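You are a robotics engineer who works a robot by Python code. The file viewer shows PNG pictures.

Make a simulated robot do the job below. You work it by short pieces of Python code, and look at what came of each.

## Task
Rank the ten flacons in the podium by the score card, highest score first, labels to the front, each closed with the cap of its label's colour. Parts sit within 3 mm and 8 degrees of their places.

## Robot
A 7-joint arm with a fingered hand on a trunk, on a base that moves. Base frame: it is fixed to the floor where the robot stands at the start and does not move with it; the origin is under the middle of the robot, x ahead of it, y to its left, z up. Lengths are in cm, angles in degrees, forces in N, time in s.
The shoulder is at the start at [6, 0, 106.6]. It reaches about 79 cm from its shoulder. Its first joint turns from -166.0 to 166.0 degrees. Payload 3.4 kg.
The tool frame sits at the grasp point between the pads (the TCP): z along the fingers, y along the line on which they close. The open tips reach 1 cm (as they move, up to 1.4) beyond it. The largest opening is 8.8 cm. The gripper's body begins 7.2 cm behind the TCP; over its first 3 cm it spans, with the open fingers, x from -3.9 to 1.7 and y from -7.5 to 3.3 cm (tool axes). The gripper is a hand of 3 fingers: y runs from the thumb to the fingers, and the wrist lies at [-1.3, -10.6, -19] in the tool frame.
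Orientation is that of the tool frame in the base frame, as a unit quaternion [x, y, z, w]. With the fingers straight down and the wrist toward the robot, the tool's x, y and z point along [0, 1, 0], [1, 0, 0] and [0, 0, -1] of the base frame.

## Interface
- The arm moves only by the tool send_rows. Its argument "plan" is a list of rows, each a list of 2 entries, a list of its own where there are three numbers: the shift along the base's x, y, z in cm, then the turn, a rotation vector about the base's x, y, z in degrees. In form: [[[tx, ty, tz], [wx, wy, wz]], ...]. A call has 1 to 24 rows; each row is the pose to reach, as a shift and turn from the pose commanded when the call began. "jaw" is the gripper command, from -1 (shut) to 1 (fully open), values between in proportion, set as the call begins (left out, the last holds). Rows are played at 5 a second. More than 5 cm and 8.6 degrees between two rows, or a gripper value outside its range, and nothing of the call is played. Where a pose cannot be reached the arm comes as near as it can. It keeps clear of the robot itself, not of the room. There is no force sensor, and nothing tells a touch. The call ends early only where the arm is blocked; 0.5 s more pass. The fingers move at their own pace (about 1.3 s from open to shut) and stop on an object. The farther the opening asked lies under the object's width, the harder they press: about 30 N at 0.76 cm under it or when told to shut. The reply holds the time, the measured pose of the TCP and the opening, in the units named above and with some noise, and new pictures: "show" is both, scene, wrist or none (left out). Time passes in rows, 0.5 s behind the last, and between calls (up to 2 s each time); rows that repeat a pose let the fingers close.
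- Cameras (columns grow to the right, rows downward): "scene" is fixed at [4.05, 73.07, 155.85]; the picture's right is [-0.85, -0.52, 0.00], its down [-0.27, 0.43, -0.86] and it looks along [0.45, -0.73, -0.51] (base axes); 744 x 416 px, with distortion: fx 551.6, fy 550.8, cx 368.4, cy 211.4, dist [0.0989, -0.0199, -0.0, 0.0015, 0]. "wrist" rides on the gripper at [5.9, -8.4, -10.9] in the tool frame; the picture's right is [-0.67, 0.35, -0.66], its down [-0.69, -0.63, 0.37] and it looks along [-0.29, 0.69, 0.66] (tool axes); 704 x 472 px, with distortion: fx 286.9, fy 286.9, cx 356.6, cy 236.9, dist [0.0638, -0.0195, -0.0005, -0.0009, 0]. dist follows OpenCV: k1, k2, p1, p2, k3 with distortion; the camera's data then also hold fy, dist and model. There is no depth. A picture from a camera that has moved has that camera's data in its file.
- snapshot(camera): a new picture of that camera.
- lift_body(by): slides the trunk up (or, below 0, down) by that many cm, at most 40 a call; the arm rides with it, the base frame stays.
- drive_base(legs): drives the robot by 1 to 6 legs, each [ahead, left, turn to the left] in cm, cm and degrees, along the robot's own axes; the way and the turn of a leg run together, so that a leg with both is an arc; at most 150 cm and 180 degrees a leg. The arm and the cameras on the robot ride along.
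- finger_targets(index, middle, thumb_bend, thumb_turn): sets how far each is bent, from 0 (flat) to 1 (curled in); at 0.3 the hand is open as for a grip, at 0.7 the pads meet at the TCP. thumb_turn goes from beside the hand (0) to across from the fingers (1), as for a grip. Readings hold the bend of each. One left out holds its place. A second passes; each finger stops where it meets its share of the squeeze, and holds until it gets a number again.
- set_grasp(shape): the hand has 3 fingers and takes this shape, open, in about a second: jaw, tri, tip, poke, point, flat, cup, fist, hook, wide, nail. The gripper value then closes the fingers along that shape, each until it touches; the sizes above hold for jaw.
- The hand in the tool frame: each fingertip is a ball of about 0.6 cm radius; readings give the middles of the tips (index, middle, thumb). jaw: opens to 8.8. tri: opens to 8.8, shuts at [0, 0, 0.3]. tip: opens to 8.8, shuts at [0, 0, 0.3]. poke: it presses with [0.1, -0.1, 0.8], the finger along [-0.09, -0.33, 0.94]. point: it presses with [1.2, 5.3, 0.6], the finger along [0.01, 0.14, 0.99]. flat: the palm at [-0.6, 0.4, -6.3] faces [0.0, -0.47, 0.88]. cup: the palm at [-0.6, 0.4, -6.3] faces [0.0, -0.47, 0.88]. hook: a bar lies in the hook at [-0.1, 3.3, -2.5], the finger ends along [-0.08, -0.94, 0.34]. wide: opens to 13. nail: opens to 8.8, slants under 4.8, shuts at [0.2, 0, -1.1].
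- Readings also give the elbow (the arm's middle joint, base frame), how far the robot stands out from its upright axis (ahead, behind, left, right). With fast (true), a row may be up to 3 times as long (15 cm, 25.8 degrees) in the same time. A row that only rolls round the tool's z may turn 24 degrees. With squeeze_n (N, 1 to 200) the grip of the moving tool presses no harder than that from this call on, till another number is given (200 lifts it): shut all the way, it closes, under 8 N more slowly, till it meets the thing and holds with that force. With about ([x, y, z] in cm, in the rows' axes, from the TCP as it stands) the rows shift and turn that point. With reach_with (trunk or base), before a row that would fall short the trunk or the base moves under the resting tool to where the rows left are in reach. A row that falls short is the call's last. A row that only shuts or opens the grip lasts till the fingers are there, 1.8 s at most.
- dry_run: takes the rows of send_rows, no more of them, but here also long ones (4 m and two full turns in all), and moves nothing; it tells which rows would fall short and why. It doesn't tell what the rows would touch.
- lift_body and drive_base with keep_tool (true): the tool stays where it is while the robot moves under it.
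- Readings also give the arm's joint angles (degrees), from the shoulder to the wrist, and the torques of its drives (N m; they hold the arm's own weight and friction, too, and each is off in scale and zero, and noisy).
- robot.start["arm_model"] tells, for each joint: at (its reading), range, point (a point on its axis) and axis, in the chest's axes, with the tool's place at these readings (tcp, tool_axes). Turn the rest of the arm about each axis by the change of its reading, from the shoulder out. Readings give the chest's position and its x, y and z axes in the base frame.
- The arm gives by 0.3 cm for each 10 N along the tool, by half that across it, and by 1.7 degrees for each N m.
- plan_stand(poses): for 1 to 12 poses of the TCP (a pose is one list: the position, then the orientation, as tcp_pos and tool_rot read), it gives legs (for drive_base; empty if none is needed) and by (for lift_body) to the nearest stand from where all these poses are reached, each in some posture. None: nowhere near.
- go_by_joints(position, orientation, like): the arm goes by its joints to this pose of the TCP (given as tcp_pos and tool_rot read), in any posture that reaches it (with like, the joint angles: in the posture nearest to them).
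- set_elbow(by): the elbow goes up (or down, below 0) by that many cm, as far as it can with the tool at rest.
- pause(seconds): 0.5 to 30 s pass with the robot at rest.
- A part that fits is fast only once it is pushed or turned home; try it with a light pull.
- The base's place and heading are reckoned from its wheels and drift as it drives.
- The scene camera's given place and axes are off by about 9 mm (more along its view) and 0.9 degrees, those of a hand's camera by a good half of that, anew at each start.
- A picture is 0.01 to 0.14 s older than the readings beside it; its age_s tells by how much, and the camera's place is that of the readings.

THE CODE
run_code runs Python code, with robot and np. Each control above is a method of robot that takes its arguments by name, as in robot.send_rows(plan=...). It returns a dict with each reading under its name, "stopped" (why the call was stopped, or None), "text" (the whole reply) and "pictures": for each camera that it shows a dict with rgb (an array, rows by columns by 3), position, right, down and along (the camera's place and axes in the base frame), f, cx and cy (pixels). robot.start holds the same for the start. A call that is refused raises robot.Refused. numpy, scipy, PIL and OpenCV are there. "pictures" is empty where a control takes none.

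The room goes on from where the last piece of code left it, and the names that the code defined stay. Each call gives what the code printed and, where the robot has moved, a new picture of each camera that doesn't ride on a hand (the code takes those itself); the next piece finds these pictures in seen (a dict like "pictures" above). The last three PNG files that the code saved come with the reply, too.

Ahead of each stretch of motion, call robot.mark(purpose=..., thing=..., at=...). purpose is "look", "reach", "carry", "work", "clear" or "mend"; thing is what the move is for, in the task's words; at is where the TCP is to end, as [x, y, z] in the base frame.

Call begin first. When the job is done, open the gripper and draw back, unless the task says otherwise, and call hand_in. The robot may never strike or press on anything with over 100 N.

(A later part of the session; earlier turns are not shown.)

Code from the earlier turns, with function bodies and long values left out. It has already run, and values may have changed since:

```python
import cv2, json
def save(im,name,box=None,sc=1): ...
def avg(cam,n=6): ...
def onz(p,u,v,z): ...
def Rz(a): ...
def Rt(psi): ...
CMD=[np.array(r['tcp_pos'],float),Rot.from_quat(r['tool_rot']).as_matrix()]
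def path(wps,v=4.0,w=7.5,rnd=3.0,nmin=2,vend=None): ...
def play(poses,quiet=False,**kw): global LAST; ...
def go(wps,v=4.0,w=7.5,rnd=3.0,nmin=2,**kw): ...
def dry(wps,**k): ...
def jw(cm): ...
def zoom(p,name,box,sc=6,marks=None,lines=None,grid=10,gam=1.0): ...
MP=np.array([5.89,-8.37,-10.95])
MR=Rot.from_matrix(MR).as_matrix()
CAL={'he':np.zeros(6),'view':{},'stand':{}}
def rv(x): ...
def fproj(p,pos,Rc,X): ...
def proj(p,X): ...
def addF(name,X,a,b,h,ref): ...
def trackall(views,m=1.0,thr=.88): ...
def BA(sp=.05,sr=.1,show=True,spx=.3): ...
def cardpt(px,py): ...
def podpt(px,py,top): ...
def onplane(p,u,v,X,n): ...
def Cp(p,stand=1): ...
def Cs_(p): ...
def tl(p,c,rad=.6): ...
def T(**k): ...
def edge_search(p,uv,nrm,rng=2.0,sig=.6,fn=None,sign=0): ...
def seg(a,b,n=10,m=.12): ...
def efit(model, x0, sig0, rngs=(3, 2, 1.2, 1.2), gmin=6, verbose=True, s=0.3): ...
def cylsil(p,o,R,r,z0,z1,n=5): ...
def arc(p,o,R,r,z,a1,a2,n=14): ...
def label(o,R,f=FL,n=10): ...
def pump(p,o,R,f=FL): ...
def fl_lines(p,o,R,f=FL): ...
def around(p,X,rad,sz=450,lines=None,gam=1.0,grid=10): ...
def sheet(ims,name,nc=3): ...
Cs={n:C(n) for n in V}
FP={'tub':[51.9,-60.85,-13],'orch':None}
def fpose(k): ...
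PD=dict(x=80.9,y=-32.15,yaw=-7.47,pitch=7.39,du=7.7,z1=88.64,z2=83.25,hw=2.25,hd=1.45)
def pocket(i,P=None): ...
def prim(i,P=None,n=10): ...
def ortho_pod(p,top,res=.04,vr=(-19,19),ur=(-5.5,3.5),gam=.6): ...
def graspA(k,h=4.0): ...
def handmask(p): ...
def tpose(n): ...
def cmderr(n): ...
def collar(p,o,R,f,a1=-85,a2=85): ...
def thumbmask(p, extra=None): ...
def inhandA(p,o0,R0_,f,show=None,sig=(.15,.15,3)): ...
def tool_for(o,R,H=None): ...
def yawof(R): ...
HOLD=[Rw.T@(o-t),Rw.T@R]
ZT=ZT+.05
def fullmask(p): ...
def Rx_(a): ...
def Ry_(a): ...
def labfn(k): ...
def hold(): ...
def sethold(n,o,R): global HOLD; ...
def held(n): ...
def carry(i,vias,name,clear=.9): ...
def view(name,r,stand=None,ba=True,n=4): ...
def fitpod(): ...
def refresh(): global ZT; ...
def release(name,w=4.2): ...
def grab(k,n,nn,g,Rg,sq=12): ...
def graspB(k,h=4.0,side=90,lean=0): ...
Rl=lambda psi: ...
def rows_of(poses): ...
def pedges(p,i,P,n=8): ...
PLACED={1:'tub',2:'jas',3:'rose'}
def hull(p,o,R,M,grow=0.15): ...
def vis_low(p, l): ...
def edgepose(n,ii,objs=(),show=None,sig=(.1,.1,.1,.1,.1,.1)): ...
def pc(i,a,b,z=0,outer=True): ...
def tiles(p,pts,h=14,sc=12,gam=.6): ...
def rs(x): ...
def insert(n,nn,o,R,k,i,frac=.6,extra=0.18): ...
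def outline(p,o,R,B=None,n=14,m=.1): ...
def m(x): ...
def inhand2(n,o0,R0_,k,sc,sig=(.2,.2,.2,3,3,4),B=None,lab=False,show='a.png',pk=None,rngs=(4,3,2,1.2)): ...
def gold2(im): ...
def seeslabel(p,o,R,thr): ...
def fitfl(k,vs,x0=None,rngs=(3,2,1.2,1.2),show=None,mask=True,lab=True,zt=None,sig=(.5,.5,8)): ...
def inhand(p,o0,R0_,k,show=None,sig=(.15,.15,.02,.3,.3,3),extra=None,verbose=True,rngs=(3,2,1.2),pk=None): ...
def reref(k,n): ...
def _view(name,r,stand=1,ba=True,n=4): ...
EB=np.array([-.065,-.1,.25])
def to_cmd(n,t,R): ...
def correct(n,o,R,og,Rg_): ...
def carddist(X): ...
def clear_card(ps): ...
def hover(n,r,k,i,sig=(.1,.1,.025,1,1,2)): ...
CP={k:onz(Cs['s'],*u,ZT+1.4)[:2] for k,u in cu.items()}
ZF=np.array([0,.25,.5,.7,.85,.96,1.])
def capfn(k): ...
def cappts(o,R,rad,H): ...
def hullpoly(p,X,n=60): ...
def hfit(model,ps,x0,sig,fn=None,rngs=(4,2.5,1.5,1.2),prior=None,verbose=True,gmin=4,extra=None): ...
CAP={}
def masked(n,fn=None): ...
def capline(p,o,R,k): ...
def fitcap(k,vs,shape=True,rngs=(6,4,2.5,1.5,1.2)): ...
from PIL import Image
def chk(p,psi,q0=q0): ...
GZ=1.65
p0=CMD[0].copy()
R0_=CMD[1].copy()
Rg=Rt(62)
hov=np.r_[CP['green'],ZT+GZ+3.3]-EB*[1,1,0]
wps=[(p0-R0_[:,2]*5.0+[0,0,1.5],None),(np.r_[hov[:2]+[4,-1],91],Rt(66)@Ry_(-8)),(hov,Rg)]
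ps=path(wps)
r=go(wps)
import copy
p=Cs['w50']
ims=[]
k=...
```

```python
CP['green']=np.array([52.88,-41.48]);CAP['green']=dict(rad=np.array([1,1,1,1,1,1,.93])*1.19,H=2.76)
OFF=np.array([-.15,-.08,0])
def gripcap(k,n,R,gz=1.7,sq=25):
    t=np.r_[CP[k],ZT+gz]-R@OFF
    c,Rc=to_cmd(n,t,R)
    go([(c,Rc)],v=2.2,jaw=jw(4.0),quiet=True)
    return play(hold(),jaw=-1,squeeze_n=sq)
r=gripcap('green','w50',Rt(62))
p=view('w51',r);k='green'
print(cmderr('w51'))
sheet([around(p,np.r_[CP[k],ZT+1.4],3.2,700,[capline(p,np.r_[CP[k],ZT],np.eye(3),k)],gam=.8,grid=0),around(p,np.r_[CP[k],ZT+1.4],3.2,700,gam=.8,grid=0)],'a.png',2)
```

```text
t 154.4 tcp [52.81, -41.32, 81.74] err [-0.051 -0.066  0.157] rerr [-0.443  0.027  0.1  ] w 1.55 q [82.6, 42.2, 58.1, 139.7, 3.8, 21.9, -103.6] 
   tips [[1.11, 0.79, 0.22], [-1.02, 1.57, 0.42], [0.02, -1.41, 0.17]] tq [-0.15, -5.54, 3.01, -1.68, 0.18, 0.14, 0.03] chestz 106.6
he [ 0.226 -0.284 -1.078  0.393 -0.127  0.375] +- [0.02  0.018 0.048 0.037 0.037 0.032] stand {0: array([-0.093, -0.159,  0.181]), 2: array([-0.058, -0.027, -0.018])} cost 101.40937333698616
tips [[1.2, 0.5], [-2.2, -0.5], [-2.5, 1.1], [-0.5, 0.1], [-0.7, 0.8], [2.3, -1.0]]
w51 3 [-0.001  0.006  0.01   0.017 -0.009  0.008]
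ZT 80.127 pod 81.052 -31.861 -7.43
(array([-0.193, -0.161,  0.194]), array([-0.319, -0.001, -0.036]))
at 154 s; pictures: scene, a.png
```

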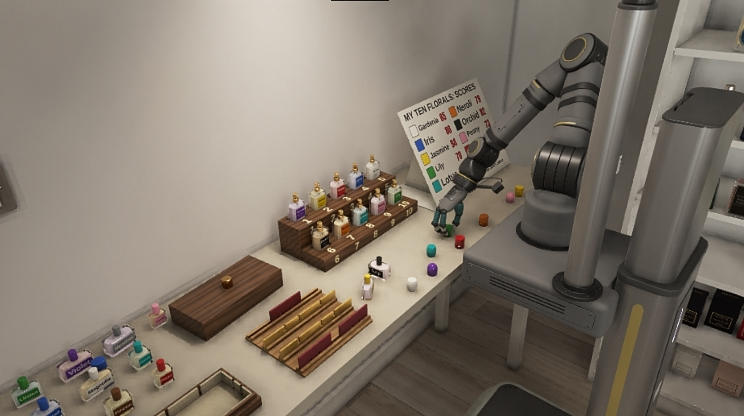

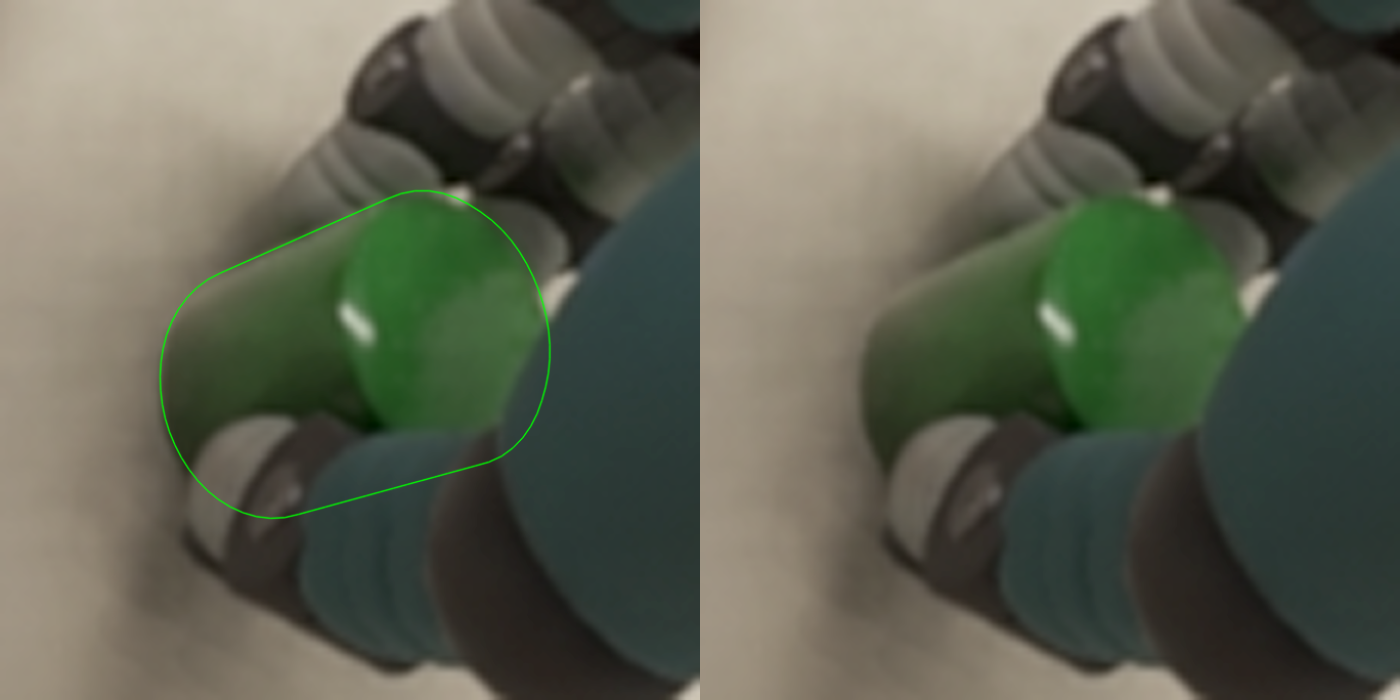

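```python
r=robot.snapshot(camera='wrist');print({k:r[k] for k in r if k in('time_s','fingertips','width','bend','tcp_pos')})
def circ(tips):
    t=np.array(tips)[:,:2];c=np.linalg.solve(2*(t[1:]-t[0]),(t[1:]**2).sum(1)-(t[0]**2).sum());return c,np.linalg.norm(t[0]-c),np.degrees(np.arctan2(*(t-c).T[::-1]))
print(circ(Cs['w51']['tips']))
t,Rw=tpose('w51');print(t+Rw@np.r_[circ(Cs['w51']['tips'])[0],0])
p=Cs['w51']
Image.fromarray(zoom(p,None,(270,230,400,360),9,gam=.7)).save('a.png')
print(fproj(p,MP+CAL['he'][:3],MR@rv(CAL['he'][3:]).T,p['tips']))
```

```text
{}
(array([-0.337,  0.137]), np.float64(1.5875487741481378), array([ 24.292, 115.482, -77.005]))
[ 53.029 -41.453  81.777]
[[331.944 269.294]
 [359.678 283.921]
 [329.714 313.308]]
at 154 s; pictures: a.png
```

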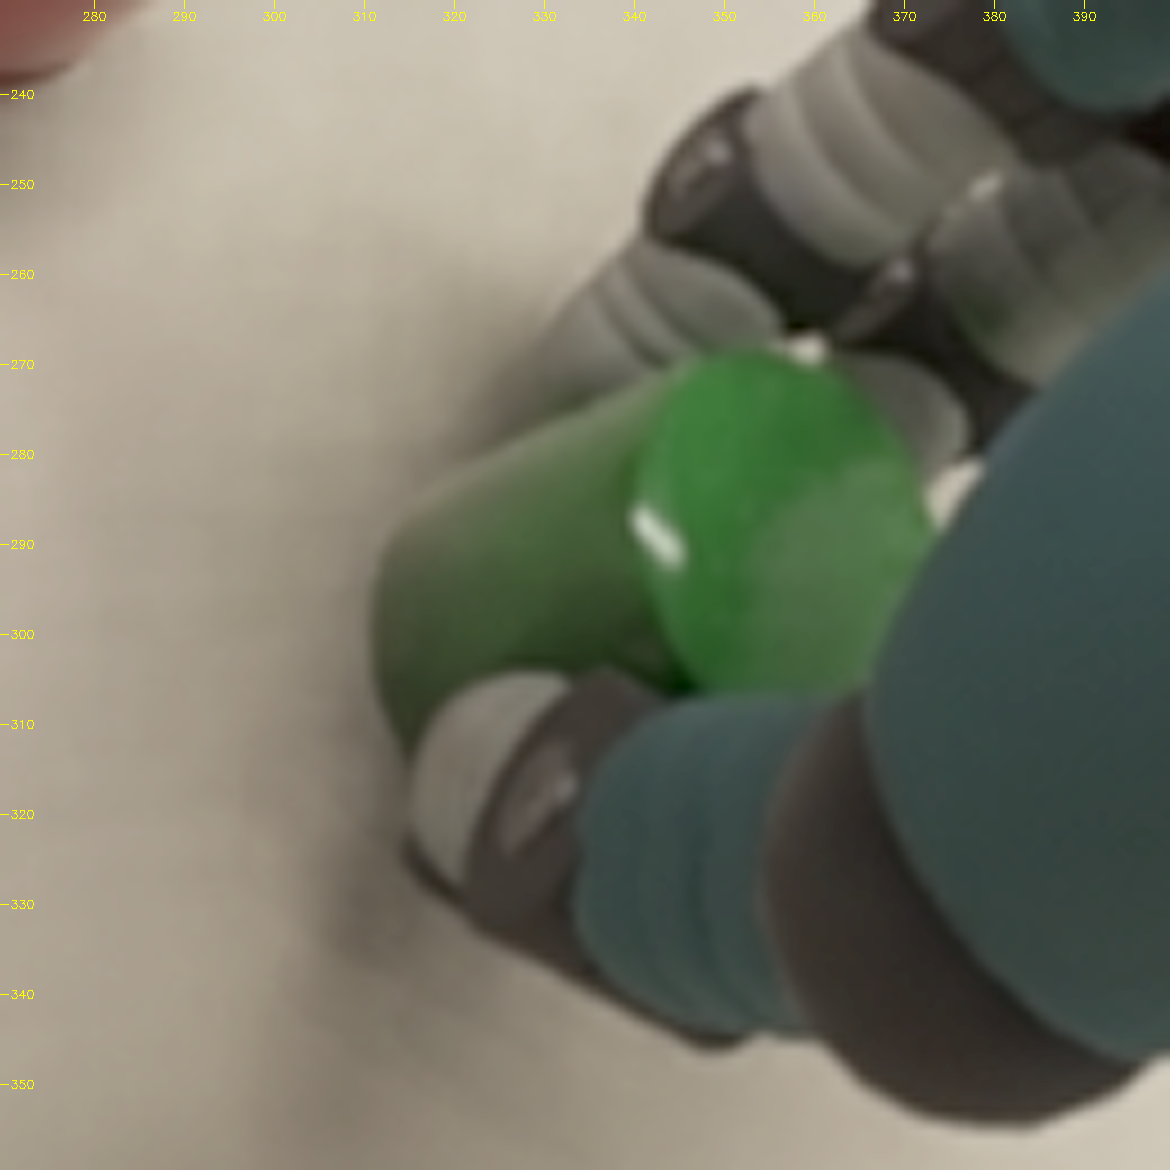

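```python
def zbase(i): return pocket(i)[0][2]-PD['dep']
PP={i:pocket(i)[0][:2].copy() for i in range(1,11)}
for i in PP:
    print(i,PLACED[i],PP[i],FP[PLACED[i]],zbase(i))
def caphold(n):
    global HOLD
    t,Rw=tpose(n);c,_,_=circ(Cs[n]['tips']);o=t+Rw@np.r_[c,.25];o[2]=ZT;sethold(n,o,np.eye(3))
caphold('w51')
def capgoal(i,psi,z):
    # tool pose with the held cap upright, its foot z over the flacon's base
    t,R=tool_for(np.r_[PP[i],zbase(i)+z],np.eye(3)); a=np.degrees(np.arctan2(R[1,1],R[0,1]))
    return tool_for(np.r_[PP[i],zbase(i)+z],Rz(psi-a))
t,R=capgoal(10,0,7.8+1.5);print(t,R)
wps=[(CMD[0]+[0.3,0,4],None),(np.r_[t[:2]+[-7,1.5],t[2]+.6],Rt(12)),(t-EB,R)]
ps=path(wps);print(len(ps),[round(clear_card([x]),1) for x in ps]);dry(wps)
```

```text
1 tub [ 82.964 -17.206] [ 50.381 -63.45  -15.418] 87.6116591999329
2 jas [ 82.008 -24.533] [ 57.54  -30.652  -5.044] 87.6116591999329
3 rose [ 81.052 -31.861] [ 50.876 -81.845 -12.559] 87.6116591999329
4 iris [ 80.096 -39.188] [ 80.038 -39.281  -7.425] 87.6116591999329
5 gard [ 79.14  -46.516] [ 53.311 -67.367 -10.341] 87.6116591999329
6 orch [ 75.241 -16.198] [ 54.558 -48.397  -4.771] 82.21350010287806
7 ner [ 74.285 -23.525] [ 59.207 -24.05  -10.439] 82.21350010287806
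8 lotus [ 73.329 -30.853] [ 52.619 -74.836  -6.636] 82.21350010287806
9 peony [ 72.373 -38.181] [ 55.807 -54.711  -9.847] 82.21350010287806
10 lily [ 71.417 -45.508] [ 62.227 -34.353   4.816] 82.21350010287806
HOLD [-0.333  0.141  1.65 ] [-0.078  0.244 61.986]
[ 71.281 -45.171  93.163] [[-0.     1.    -0.003]
 [ 1.    -0.    -0.003]
 [-0.003 -0.003 -1.   ]]
11 [np.float64(11.1), np.float64(11.5), np.float64(11.1), np.float64(10.6), np.float64(9.9), np.float64(9.1), np.float64(8.2), np.float64(7.2), np.float64(5.6), np.float64(4.3), np.float64(3.9)]
every row is in reach
fingertips at the last pose, as now bent (base frame): [[72.1, -44.0, 92.8], [72.9, -46.1, 92.6], [70.0, -45.1, 92.8]]
at 154 s; pictures: scene
```

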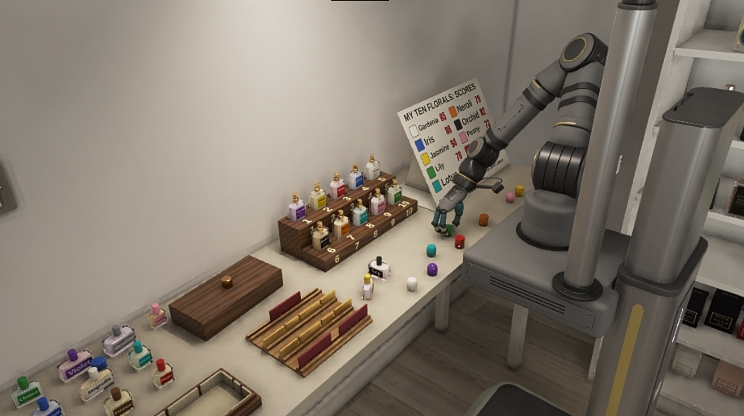

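```python
robot.mark(purpose='carry',thing='green cap',at=(t-[0,0,3.7]).round(1).tolist())
r=go(wps)
p=view('w52',r);k='green'
print(cmderr('w52'),circ(p['tips']))
o,Rc=held('w52');of=np.r_[PP[10],zbase(10)];Rf=Rz(PD['yaw'])
ls=[capline(p,o,Rc,k)]+fl_lines(p,of,Rf)
sheet([around(p,of+[0,0,8],4.5,700,ls,gam=.8,grid=0),around(p,of+[0,0,8],4.5,700,gam=.8,grid=0)],'a.png',2); save(p['rgb'],'w.png',sc=2)
```

```text
t 157.2 tcp [71.4, -45.21, 92.97] err [ 0.054 -0.139  0.057] rerr [-0.082  0.06   0.081] w 0.0 q [31.0, 17.0, 26.5, 118.0, 8.4, 11.2, -23.3] 
   tips [[0.51, -0.19, 0.21], [-1.04, 0.1, 0.23], [-0.31, 0.26, 0.02]] tq [-0.34, -7.87, 0.83, -4.32, -0.02, -0.46, 0.04] chestz 106.77
he [ 0.231 -0.284 -1.081  0.39  -0.131  0.379] +- [0.02  0.018 0.048 0.037 0.037 0.032] stand {0: array([-0.097, -0.159,  0.184]), 2: array([-0.045, -0.021, -0.025])} cost 106.29482181409894
tips [[1.2, 0.6], [-2.2, -0.4], [-2.5, 1.2], [-0.5, 0.2], [-0.7, 0.9], [2.3, -1.0]]
w52 8 [ 0.08   0.026 -0.029 -0.009 -0.047  0.055]
ZT 80.130 pod 81.059 -31.860 -7.45
(array([-0.023, -0.167,  0.195]), array([-0.006,  0.032,  0.177])) (array([-0.431, -0.933]), np.float64(1.1989173973347393), array([ 38.283, 120.522,  84.203]))
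at 158 s; pictures: scene, a.png, w.png
```

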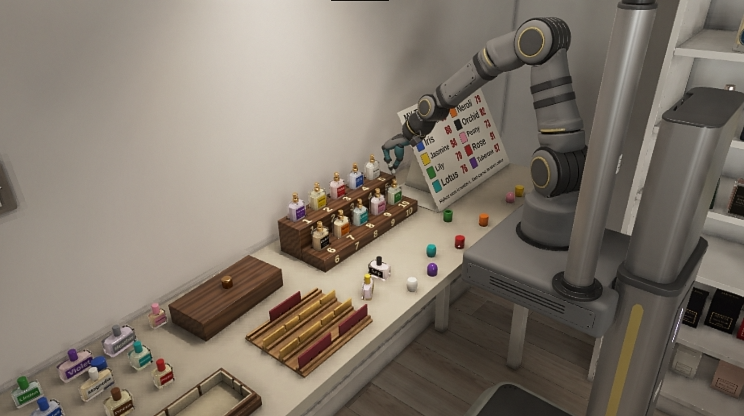

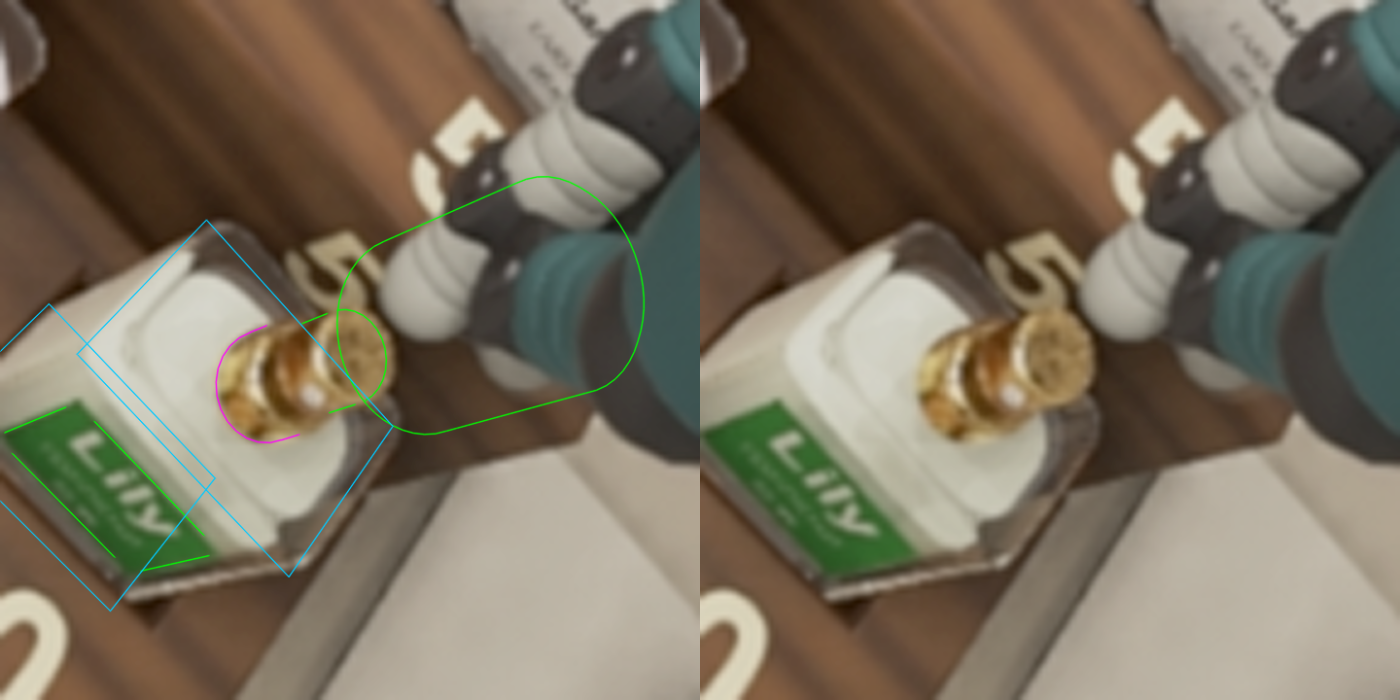

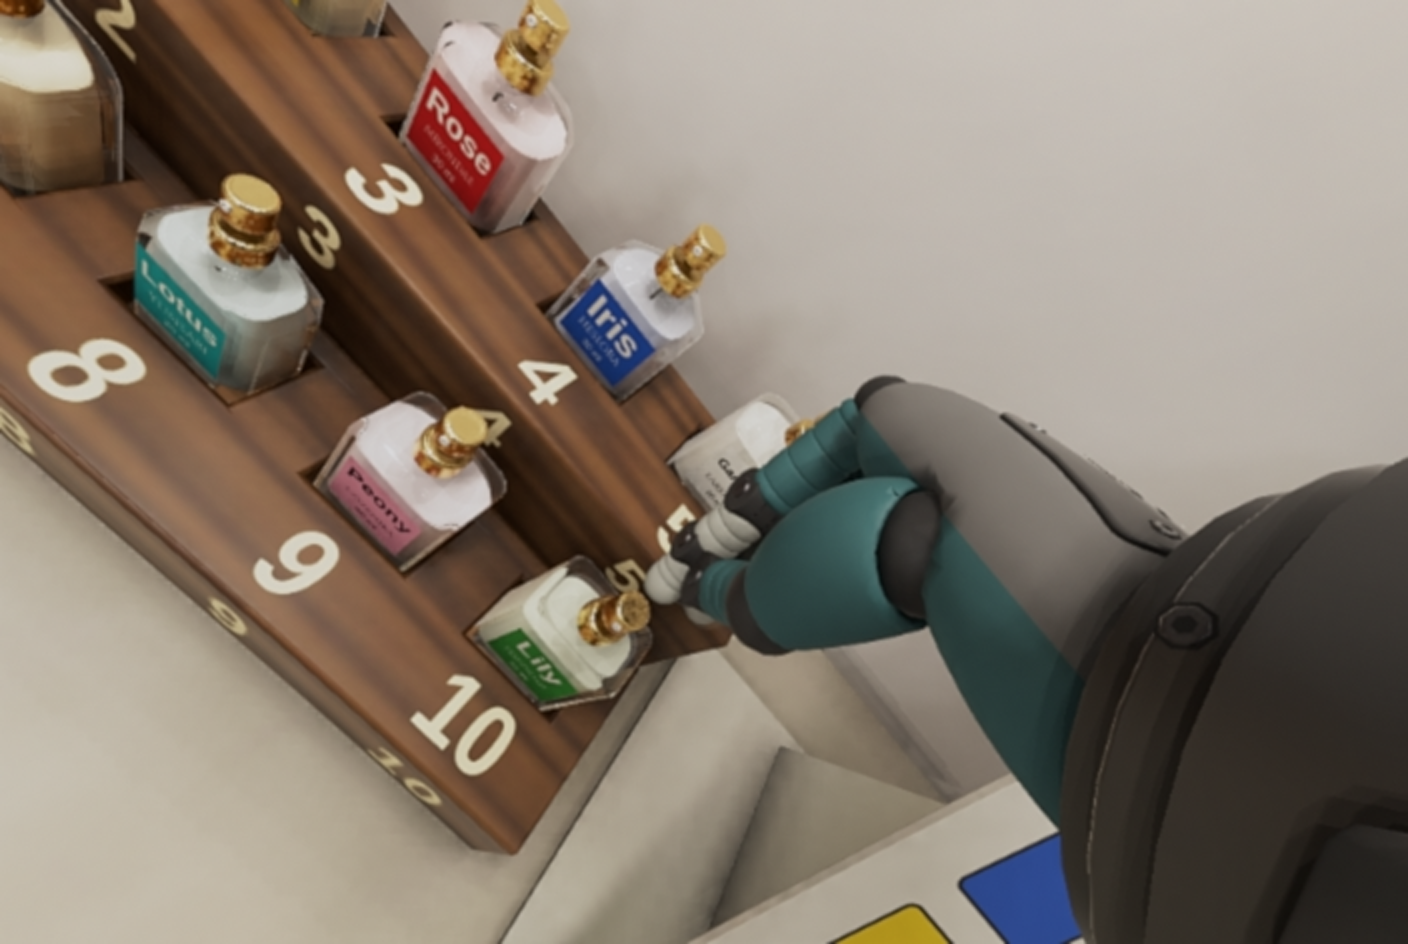

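```python
S=Cs_(avg('scene',8))
Image.fromarray(zoom(S,None,(420,195,500,265),14,gam=.8)).save('a.png')
print(onz(S,448,216,ZT+1.4))
k='green'
for k in CP:
    print(k,proj(S,np.r_[CP[k],ZT+1.4]))
```

```text
[ 55.948 -48.356  81.53 ]
white [[411.886 283.248]]
purple [[431.951 267.84 ]]
teal [[431.038 249.916]]
red [[459.4   241.088]]
green [[447.613 230.171]]
orange [[483.15  219.243]]
pink [[509.752 196.064]]
yellow [[518.517 190.289]]
black [[537.755 178.73 ]]
blue [[100.119 365.074]]
at 158 s; pictures: a.png
```

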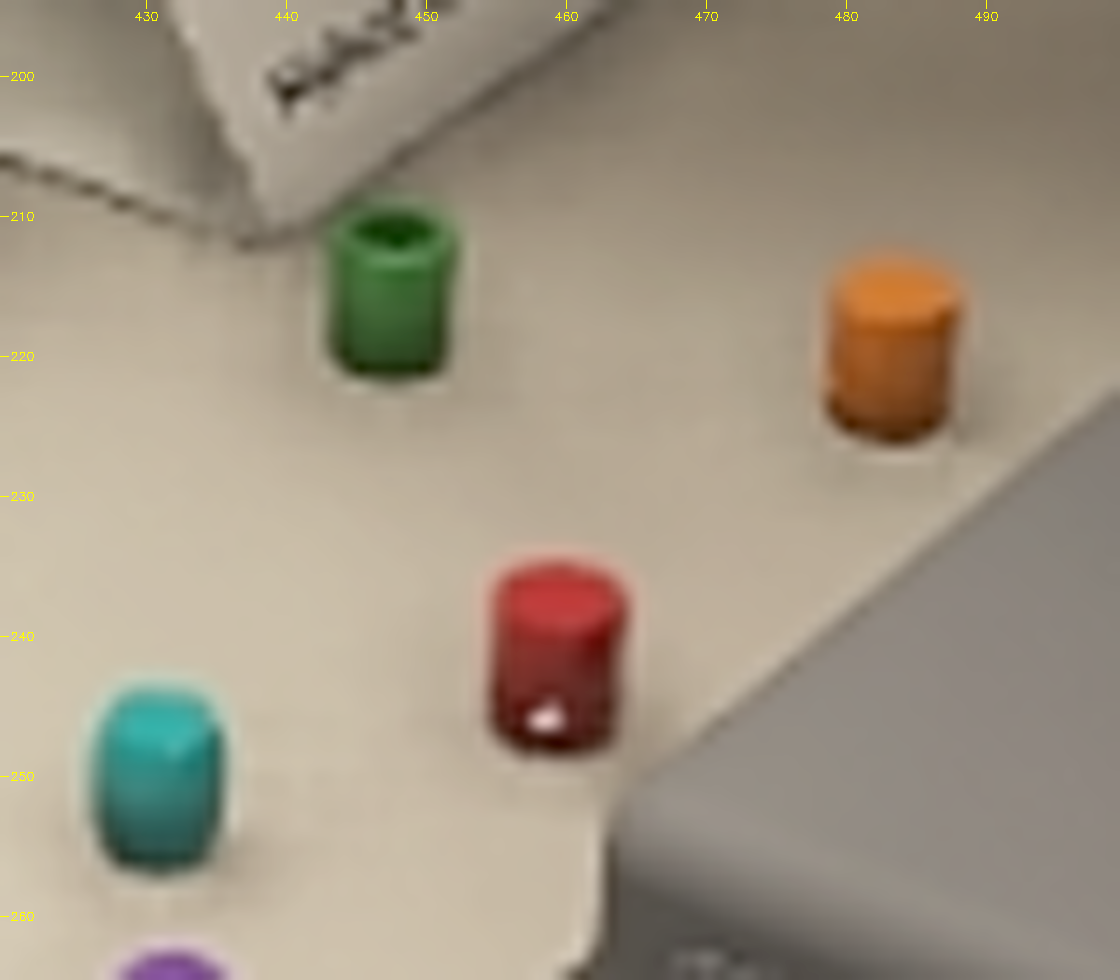

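```python
CP['green']=np.array([56.0,-48.3])
x,_=hfit(lambda x:cappts(np.r_[x,ZT],np.eye(3),CAP['green']['rad'][::-1],2.76),[S],CP['green'],[.7,.7],capfn('green'),(3,2,1.2));CP['green']=x
# Lily's pump from the hover picture
ims=fitfl('lily',['w52'],x0=np.r_[PP[10],PD['yaw']],zt=zbase(10),mask=False);sheet(ims,'a.png')
def hover(k,psi,h=3.3): return np.r_[CP[k],ZT+1.7+h]-Rt(psi)@OFF-EB*[1,1,0]
hov=hover('orange',45)
wps=[(CMD[0]+[-6,0,.5],Rt(3)),(np.r_[hov[:2]+[2,.6],88.5],Rt(42)),(hov,Rt(45))]
ps=path(wps);print(len(ps),[round(clear_card([x]),1) for x in ps]);dry(wps)
```

```text
hfit [ 55.96  -48.035] sd [0.037 0.054] n 22 med 0.05
fit [ 71.44  -45.582  -9.153   1.609   4.26    1.462   1.369   7.857] 
  sd [0.009 0.008 0.339 0.031 0.027 0.008 0.012 0.015] n 68 / 78 med 0.2
10 [np.float64(4.1), np.float64(5.0), np.float64(4.8), np.float64(5.1), np.float64(6.1), np.float64(7.5), np.float64(9.2), np.float64(10.6), np.float64(11.0), np.float64(11.1)]
every row is in reach
fingertips at the last pose, as now bent (base frame): [[46.7, -51.0, 85.0], [47.7, -51.5, 84.9], [47.4, -51.2, 85.2]]
at 158 s; pictures: scene, a.png
```

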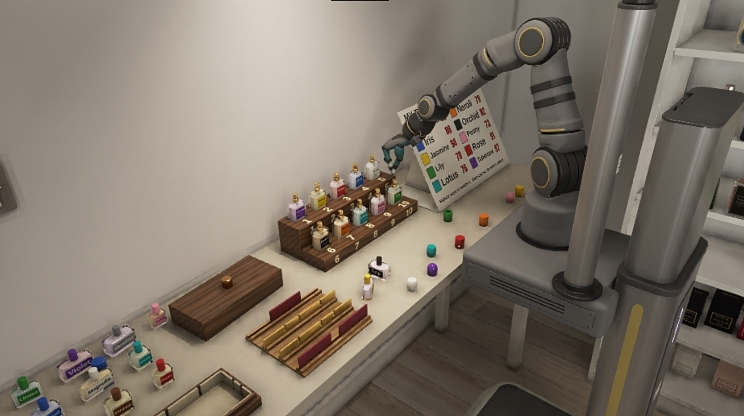

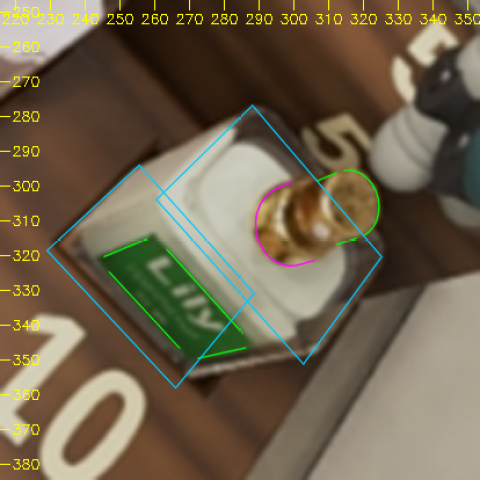

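```python
PP[10]=FP['lily'][:2].copy()
OFF=np.array([-.1,-.05,0])
robot.mark(purpose='reach',thing='orange cap',at=np.r_[CP['orange'],ZT+1.7].round(1).tolist())
r=go(wps,jaw=jw(4.0))
p=view('w53',r)
ims=[around(p,np.r_[CP[k],ZT+1.4],2.6,600,[capline(p,np.r_[CP[k],ZT],np.eye(3),k)],gam=.8,grid=0) for k in ('orange','green')]
sheet(ims,'a.png',2); save(p['rgb'],'w.png',sc=2)
print(cmderr('w53'))
```

```text
t 160.2 tcp [47.07, -51.22, 85.29] err [-0.072 -0.026  0.16 ] rerr [ 0.256  0.018 -0.028] w 3.82 q [108.6, 26.9, 58.9, 141.1, 22.8, 35.9, -123.0] 
   tips [[0.39, 2.57, 0.33], [-0.92, 2.55, 0.29], [-0.01, -2.71, 0.31]] tq [-0.47, -4.91, 1.89, -2.24, 0.16, 0.27, 0.09] chestz 106.77
he [ 0.231 -0.284 -1.084  0.388 -0.13   0.385] +- [0.019 0.017 0.048 0.036 0.036 0.031] stand {0: array([-0.096, -0.153,  0.184]), 2: array([-0.04 , -0.019, -0.029])} cost 107.23513934761169
tips [[1.2, 0.6], [-2.2, -0.4], [-2.6, 1.2], [-0.6, 0.2], [-0.7, 0.8], [2.3, -1.0]]
w53 7 [ 0.015 -0.018  0.003  0.022  0.008 -0.078]
ZT 80.133 pod 81.059 -31.864 -7.45
(array([-0.136, -0.156,  0.325]), array([ 0.25 ,  0.036, -0.09 ]))
at 160 s; pictures: scene, a.png, w.png
```

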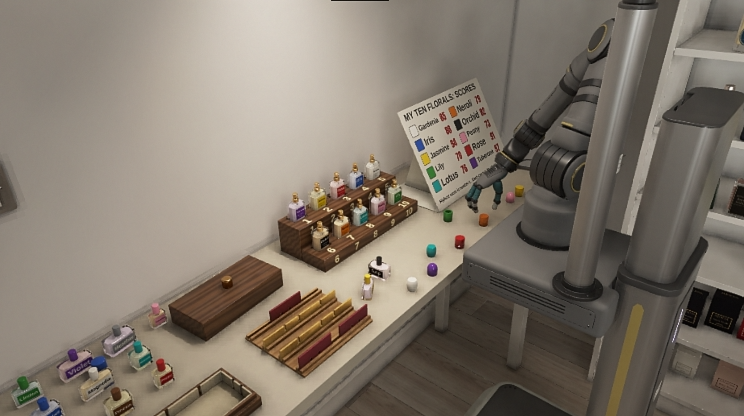

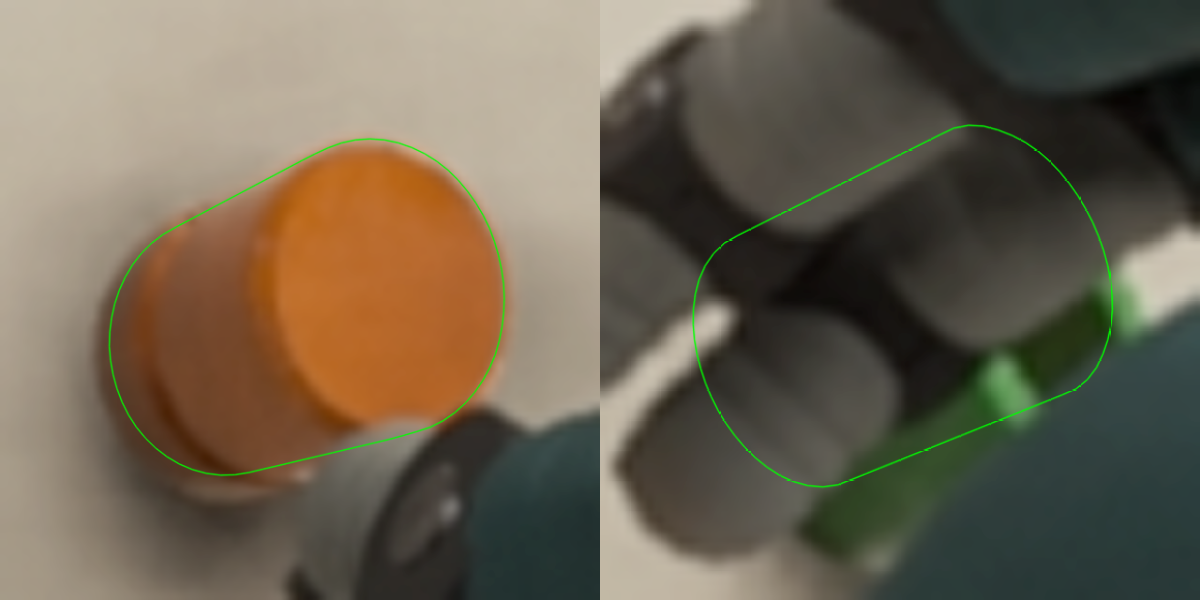

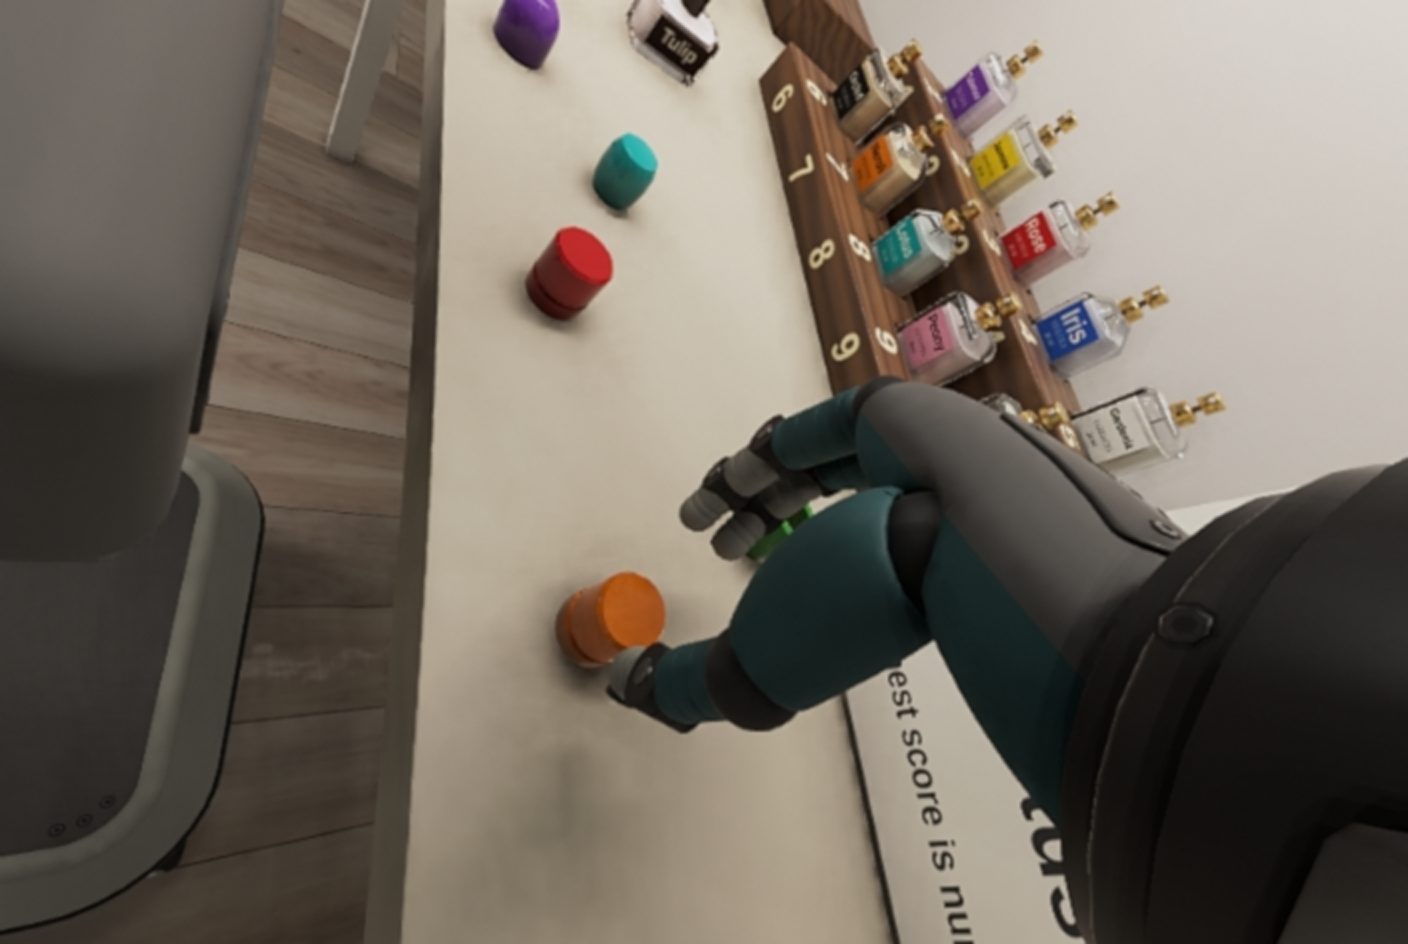

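```python
RB=np.array([1.25,1.23,1.2,1.2,1.2,1.19,1.08])
x,_=hfit(lambda x:cappts(np.r_[x[:2],ZT],np.eye(3),RB*x[2],x[3]),[masked('w53'),masked('w30'),masked('w42'),masked('w38')],np.r_[CP['orange'],1,2.75],[.3,.3,.05,.1],None,(2,1.5,1.2))
CP['orange']=x[:2];CAP['orange']=dict(rad=RB*x[2],H=x[3]);CAP['red']=dict(CAP['orange'])
def gripcap(k,n,R,gz=1.7,sq=10,w=1.7):
    t=np.r_[CP[k],ZT+gz]-R@OFF
    c,Rc=to_cmd(n,t,R)
    go([(c,Rc)],v=2.2,quiet=True)
    return play(hold(),jaw=jw(w),squeeze_n=sq)
r=gripcap('orange','w53',Rt(45))
p=view('w54',r);k='orange'
print(cmderr('w54'),circ(r['fingertips']),r['bend'])
sheet([around(p,np.r_[CP[k],ZT+1.4],3.2,700,[capline(p,np.r_[CP[k],ZT],np.eye(3),k)],gam=.8,grid=0),around(p,np.r_[CP[k],ZT+1.4],3.2,700,gam=.8,grid=0)],'a.png',2)
```

```text
hfit [ 47.151 -51.478   0.98    2.687] sd [0.003 0.004 0.002 0.01 ] n 191 med 0.32
t 163.0 tcp [47.11, -51.26, 81.83] err [-0.089 -0.002  0.266] rerr [-0.137 -0.199 -0.064] w 2.12 q [102.1, 35.5, 50.9, 140.1, 18.0, 28.5, -123.6] 
   tips [[0.51, 1.65, 0.34], [-0.89, 1.65, 0.3], [-0.01, -1.62, 0.23]] tq [0.32, -6.17, 2.42, -1.75, 0.17, 0.27, 0.03] chestz 106.77
he [ 0.231 -0.281 -1.083  0.4   -0.13   0.384] +- [0.019 0.017 0.048 0.036 0.036 0.03 ] stand {0: array([-0.094, -0.156,  0.185]), 2: array([-0.042, -0.019, -0.029])} cost 109.1506178761183
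tips [[1.2, 0.6], [-2.2, -0.4], [-2.5, 1.2], [-0.5, 0.2], [-0.7, 0.9], [2.3, -0.9]]
w54 6 [-0.008  0.012 -0.052 -0.095  0.081  0.003]
ZT 80.132 pod 81.058 -31.863 -7.46
(array([-0.14 , -0.123,  0.303]), array([-0.028, -0.01 , -0.045])) (array([-0.19 ,  0.085]), np.float64(1.714444726315093), array([ 65.902, 114.098, -83.973])) [0.61, 0.61, 0.61, 1.0]
at 163 s; pictures: scene, a.png
```

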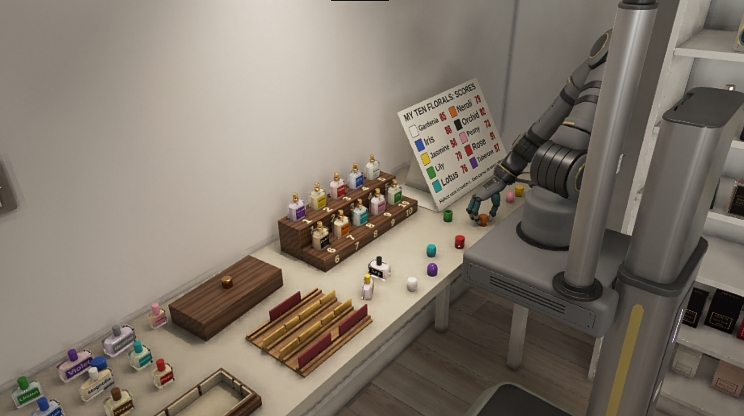

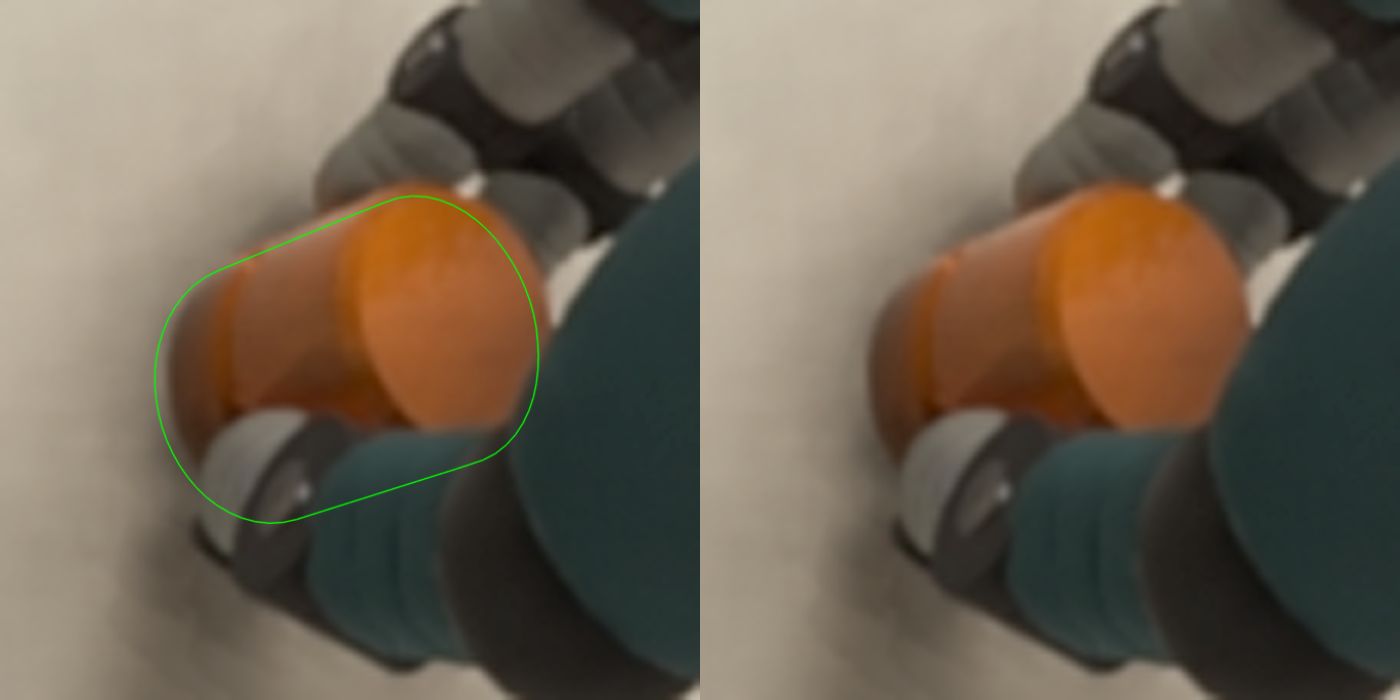

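```python
caphold('w54')
t,R=capgoal(7,20,7.8+1.3)
robot.mark(purpose='carry',thing='orange cap',at=(t-[0,0,3.5]).round(1).tolist())
r=go([(CMD[0]+[0.1,0.1,2.0],None)],v=2.2)
print(circ(r['fingertips']),r['bend'])
p=view('w55',r);k='orange';o,Rc=held('w55')
sheet([around(p,o+[0,0,1.4],3.2,700,[capline(p,o,Rc,k)],gam=.8,grid=0),around(p,o+[0,0,1.4],3.2,700,gam=.8,grid=0)],'a.png',2)
```

```text
HOLD [-0.186  0.086  1.735] [ 0.03   0.154 44.991]
t 164.2 tcp [47.41, -51.17, 83.72] err [ 0.111 -0.012  0.156] rerr [-0.137 -0.199 -0.064] w 1.97 q [105.2, 31.0, 55.5, 140.8, 20.5, 31.8, -122.8] 
   tips [[0.52, 1.51, 0.28], [-0.94, 1.65, 0.3], [-0.01, -1.62, 0.23]] tq [0.01, -4.78, 2.25, -2.21, 0.19, 0.26, 0.01] chestz 106.76
(array([-0.357,  0.049]), np.float64(1.7042709566332208), array([ 59.036, 110.009, -78.257])) [0.62, 0.61, 0.61, 1.0]
he [ 0.231 -0.279 -1.09   0.404 -0.131  0.392] +- [0.019 0.017 0.047 0.035 0.036 0.03 ] stand {0: array([-0.088, -0.149,  0.183]), 2: array([-0.039, -0.021, -0.031])} cost 110.44895799743107
tips [[1.1, 0.6], [-2.3, -0.4], [-2.6, 1.2], [-0.6, 0.2], [-0.8, 0.9], [2.2, -1.0]]
w55 6 [ 0.02  -0.04  -0.015 -0.058  0.027 -0.067]
ZT 80.139 pod 81.059 -31.870 -7.46
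at 164 s; pictures: scene, a.png
```

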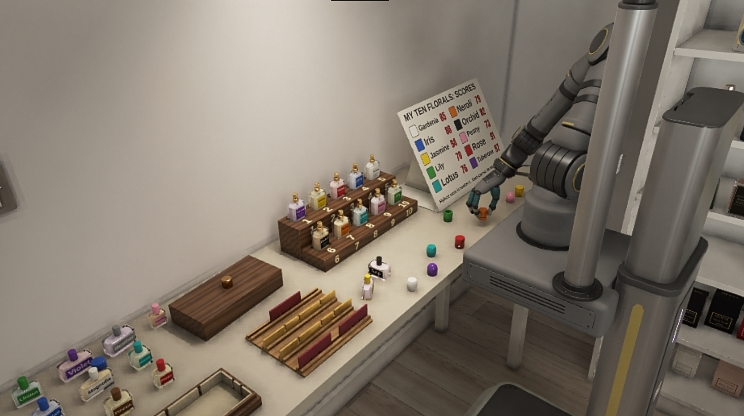

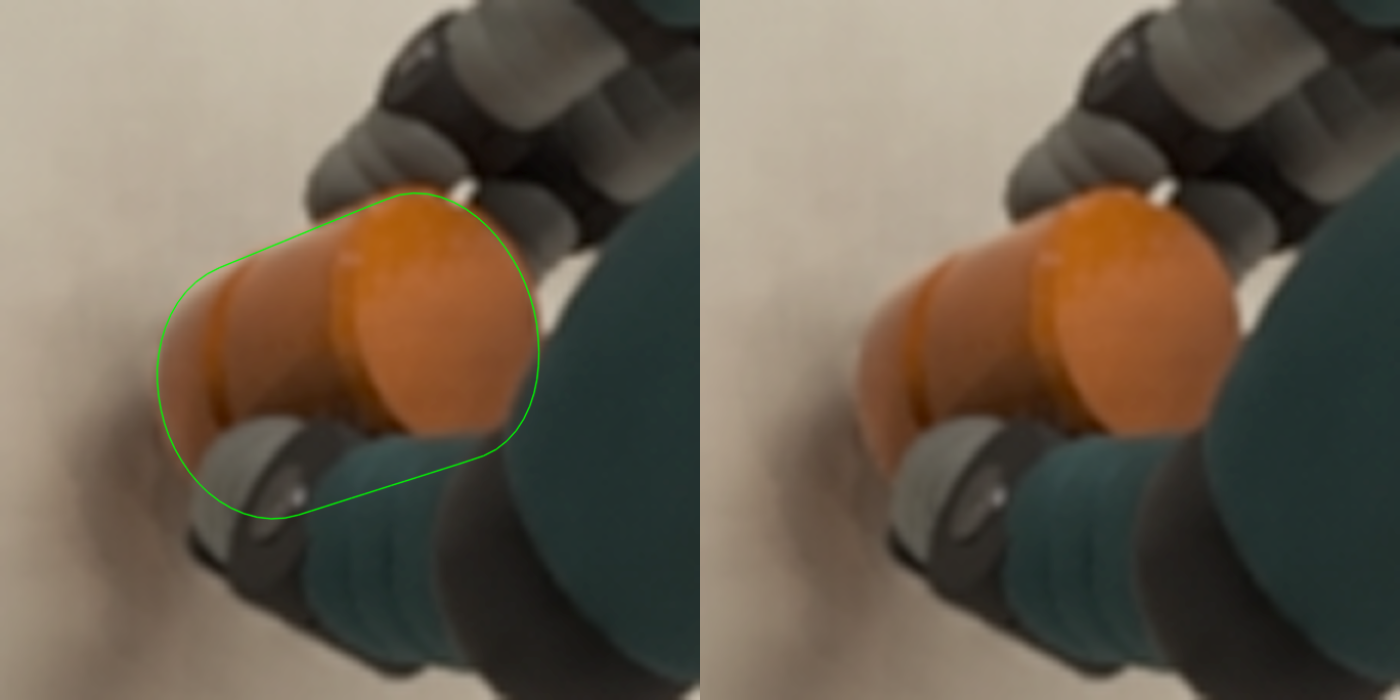

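```python
pa=avg('wrist',4);pb=[avg('wrist',4) for _ in range(3)]
ims=[zoom(q,None,(295,245,395,345),4,gam=.8,grid=0) for q in [Cs['w54'],Cs['w55'],pa]+pb]
sheet(ims,'a.png',3)
g=lambda q:cv2.cvtColor(q['rgb'],cv2.COLOR_RGB2GRAY).astype(np.float32)
for nm,(x0,y0,x1,y1) in dict(cap=(335,272,372,300),idx=(328,250,358,268),thumb=(312,305,345,335),hand=(430,190,470,230)).items():
    out=[]
    for q in [Cs['w54'],pa]+pb:
        W=np.array([[1,0,x0],[0,1,y0]],np.float32)
        try: cc,W=cv2.findTransformECC(g(Cs['w55'])[y0:y1,x0:x1],g(q),W,cv2.MOTION_TRANSLATION,(3,50,1e-5),None,1);out.append((W[:,2]-[x0,y0]).round(2))
        except Exception as e: out.append(None)
    print(nm,out)
```

```text
cap [array([ 0.4 , -1.36]), array([0.01, 0.01]), array([0.01, 0.02]), array([0.  , 0.01]), array([0.01, 0.01])]
idx [array([ 0.37, -1.24]), array([0.01, 0.  ]), array([ 0., -0.]), array([0.01, 0.  ]), array([0., 0.])]
thumb [array([-0.24, -0.75]), array([-0.  ,  0.01]), array([0., 0.]), array([0.01, 0.01]), array([0.  , 0.01])]
hand [array([1.16, 1.34]), array([-0.01,  0.01]), array([-0.  , -0.01]), array([-0.01,  0.02]), array([-0.02,  0.01])]
at 164 s; pictures: a.png
```

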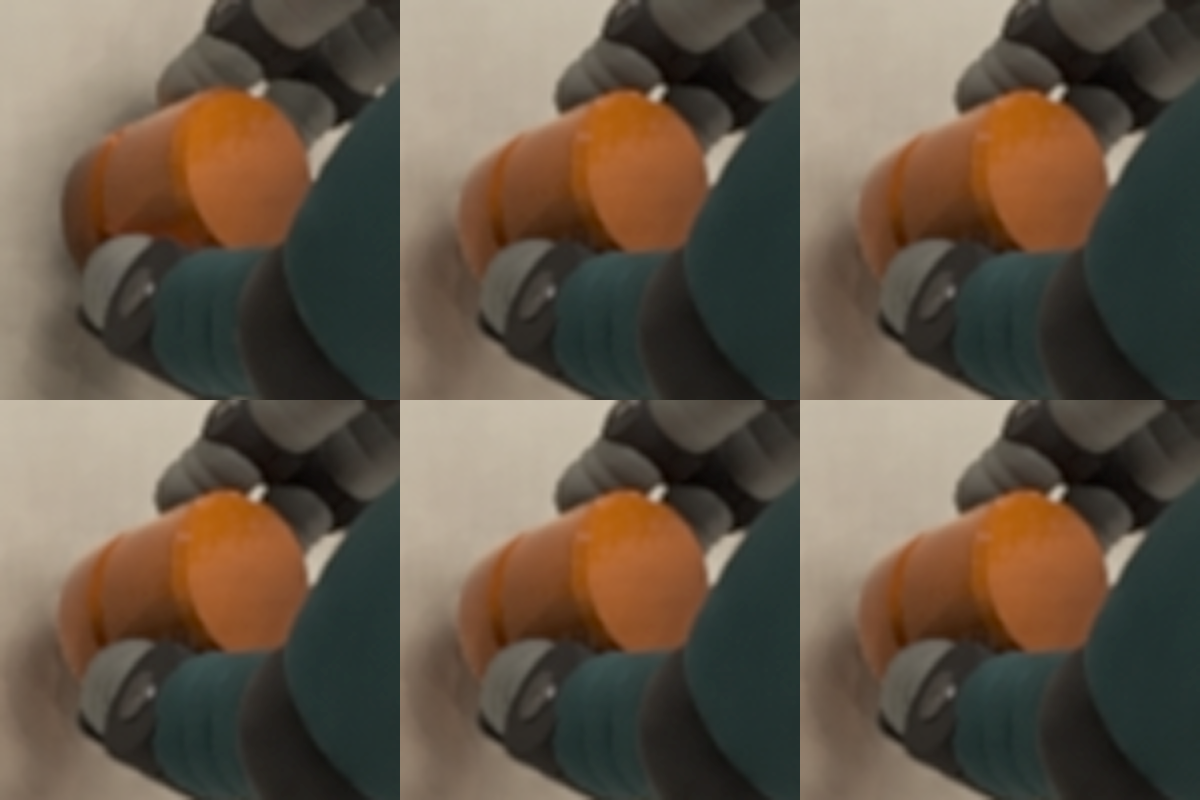

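```python
HOLD[0]=np.array([-.19,.04,1.735])
t,R=capgoal(7,45,7.8+1.3)
wps=[(CMD[0]+[0.5,0.5,3.5],None),(np.r_[t[:2]+[-7,-5],t[2]+.5],R),(t-EB,R)]
r=go(wps,v=3.6)
print(circ(r['fingertips']),r['bend'])
p=view('w56',r);k='orange'
print(cmderr('w56'))
o,Rc=held('w56');of=np.r_[PP[7],zbase(7)];Rf=Rz(PD['yaw'])
ls=[capline(p,o,Rc,k)]+fl_lines(p,of,Rf)
sheet([around(p,of+[0,0,8.5],4,700,ls,gam=.8,grid=0),around(p,of+[0,0,8.5],4,700,gam=.8,grid=0)],'a.png',2); save(p['rgb'],'w.png',sc=2)
```

```text
t 168.6 tcp [74.2, -23.35, 93.01] err [ 0.015 -0.034  0.201] rerr [-0.066 -0.083 -0.028] w 1.93 q [13.3, 30.7, 35.6, 102.1, 12.4, 22.5, -49.2] 
   tips [[0.52, 1.51, 0.28], [-0.94, 1.65, 0.3], [-0.01, -1.62, 0.23]] tq [0.05, -9.57, 2.22, -4.45, 0.16, -0.28, 0.03] chestz 106.76
(array([-0.357,  0.049]), np.float64(1.7042709566332208), array([ 59.036, 110.009, -78.257])) [0.62, 0.61, 0.61, 1.0]
he [ 0.228 -0.282 -1.099  0.407 -0.133  0.388] +- [0.019 0.017 0.047 0.034 0.036 0.03 ] stand {0: array([-0.094, -0.15 ,  0.184]), 2: array([-0.043, -0.022, -0.028])} cost 112.98524721422389
tips [[1.0, 0.6], [-2.4, -0.4], [-2.7, 1.2], [-0.7, 0.2], [-0.9, 0.8], [2.1, -1.1]]
w56 7 [ 0.047 -0.034 -0.023 -0.047 -0.002  0.04 ]
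ZT 80.147 pod 81.053 -31.870 -7.46
(array([-0.129, -0.146,  0.25 ]), array([-0.115, -0.016, -0.015]))
at 169 s; pictures: scene, a.png, w.png
```

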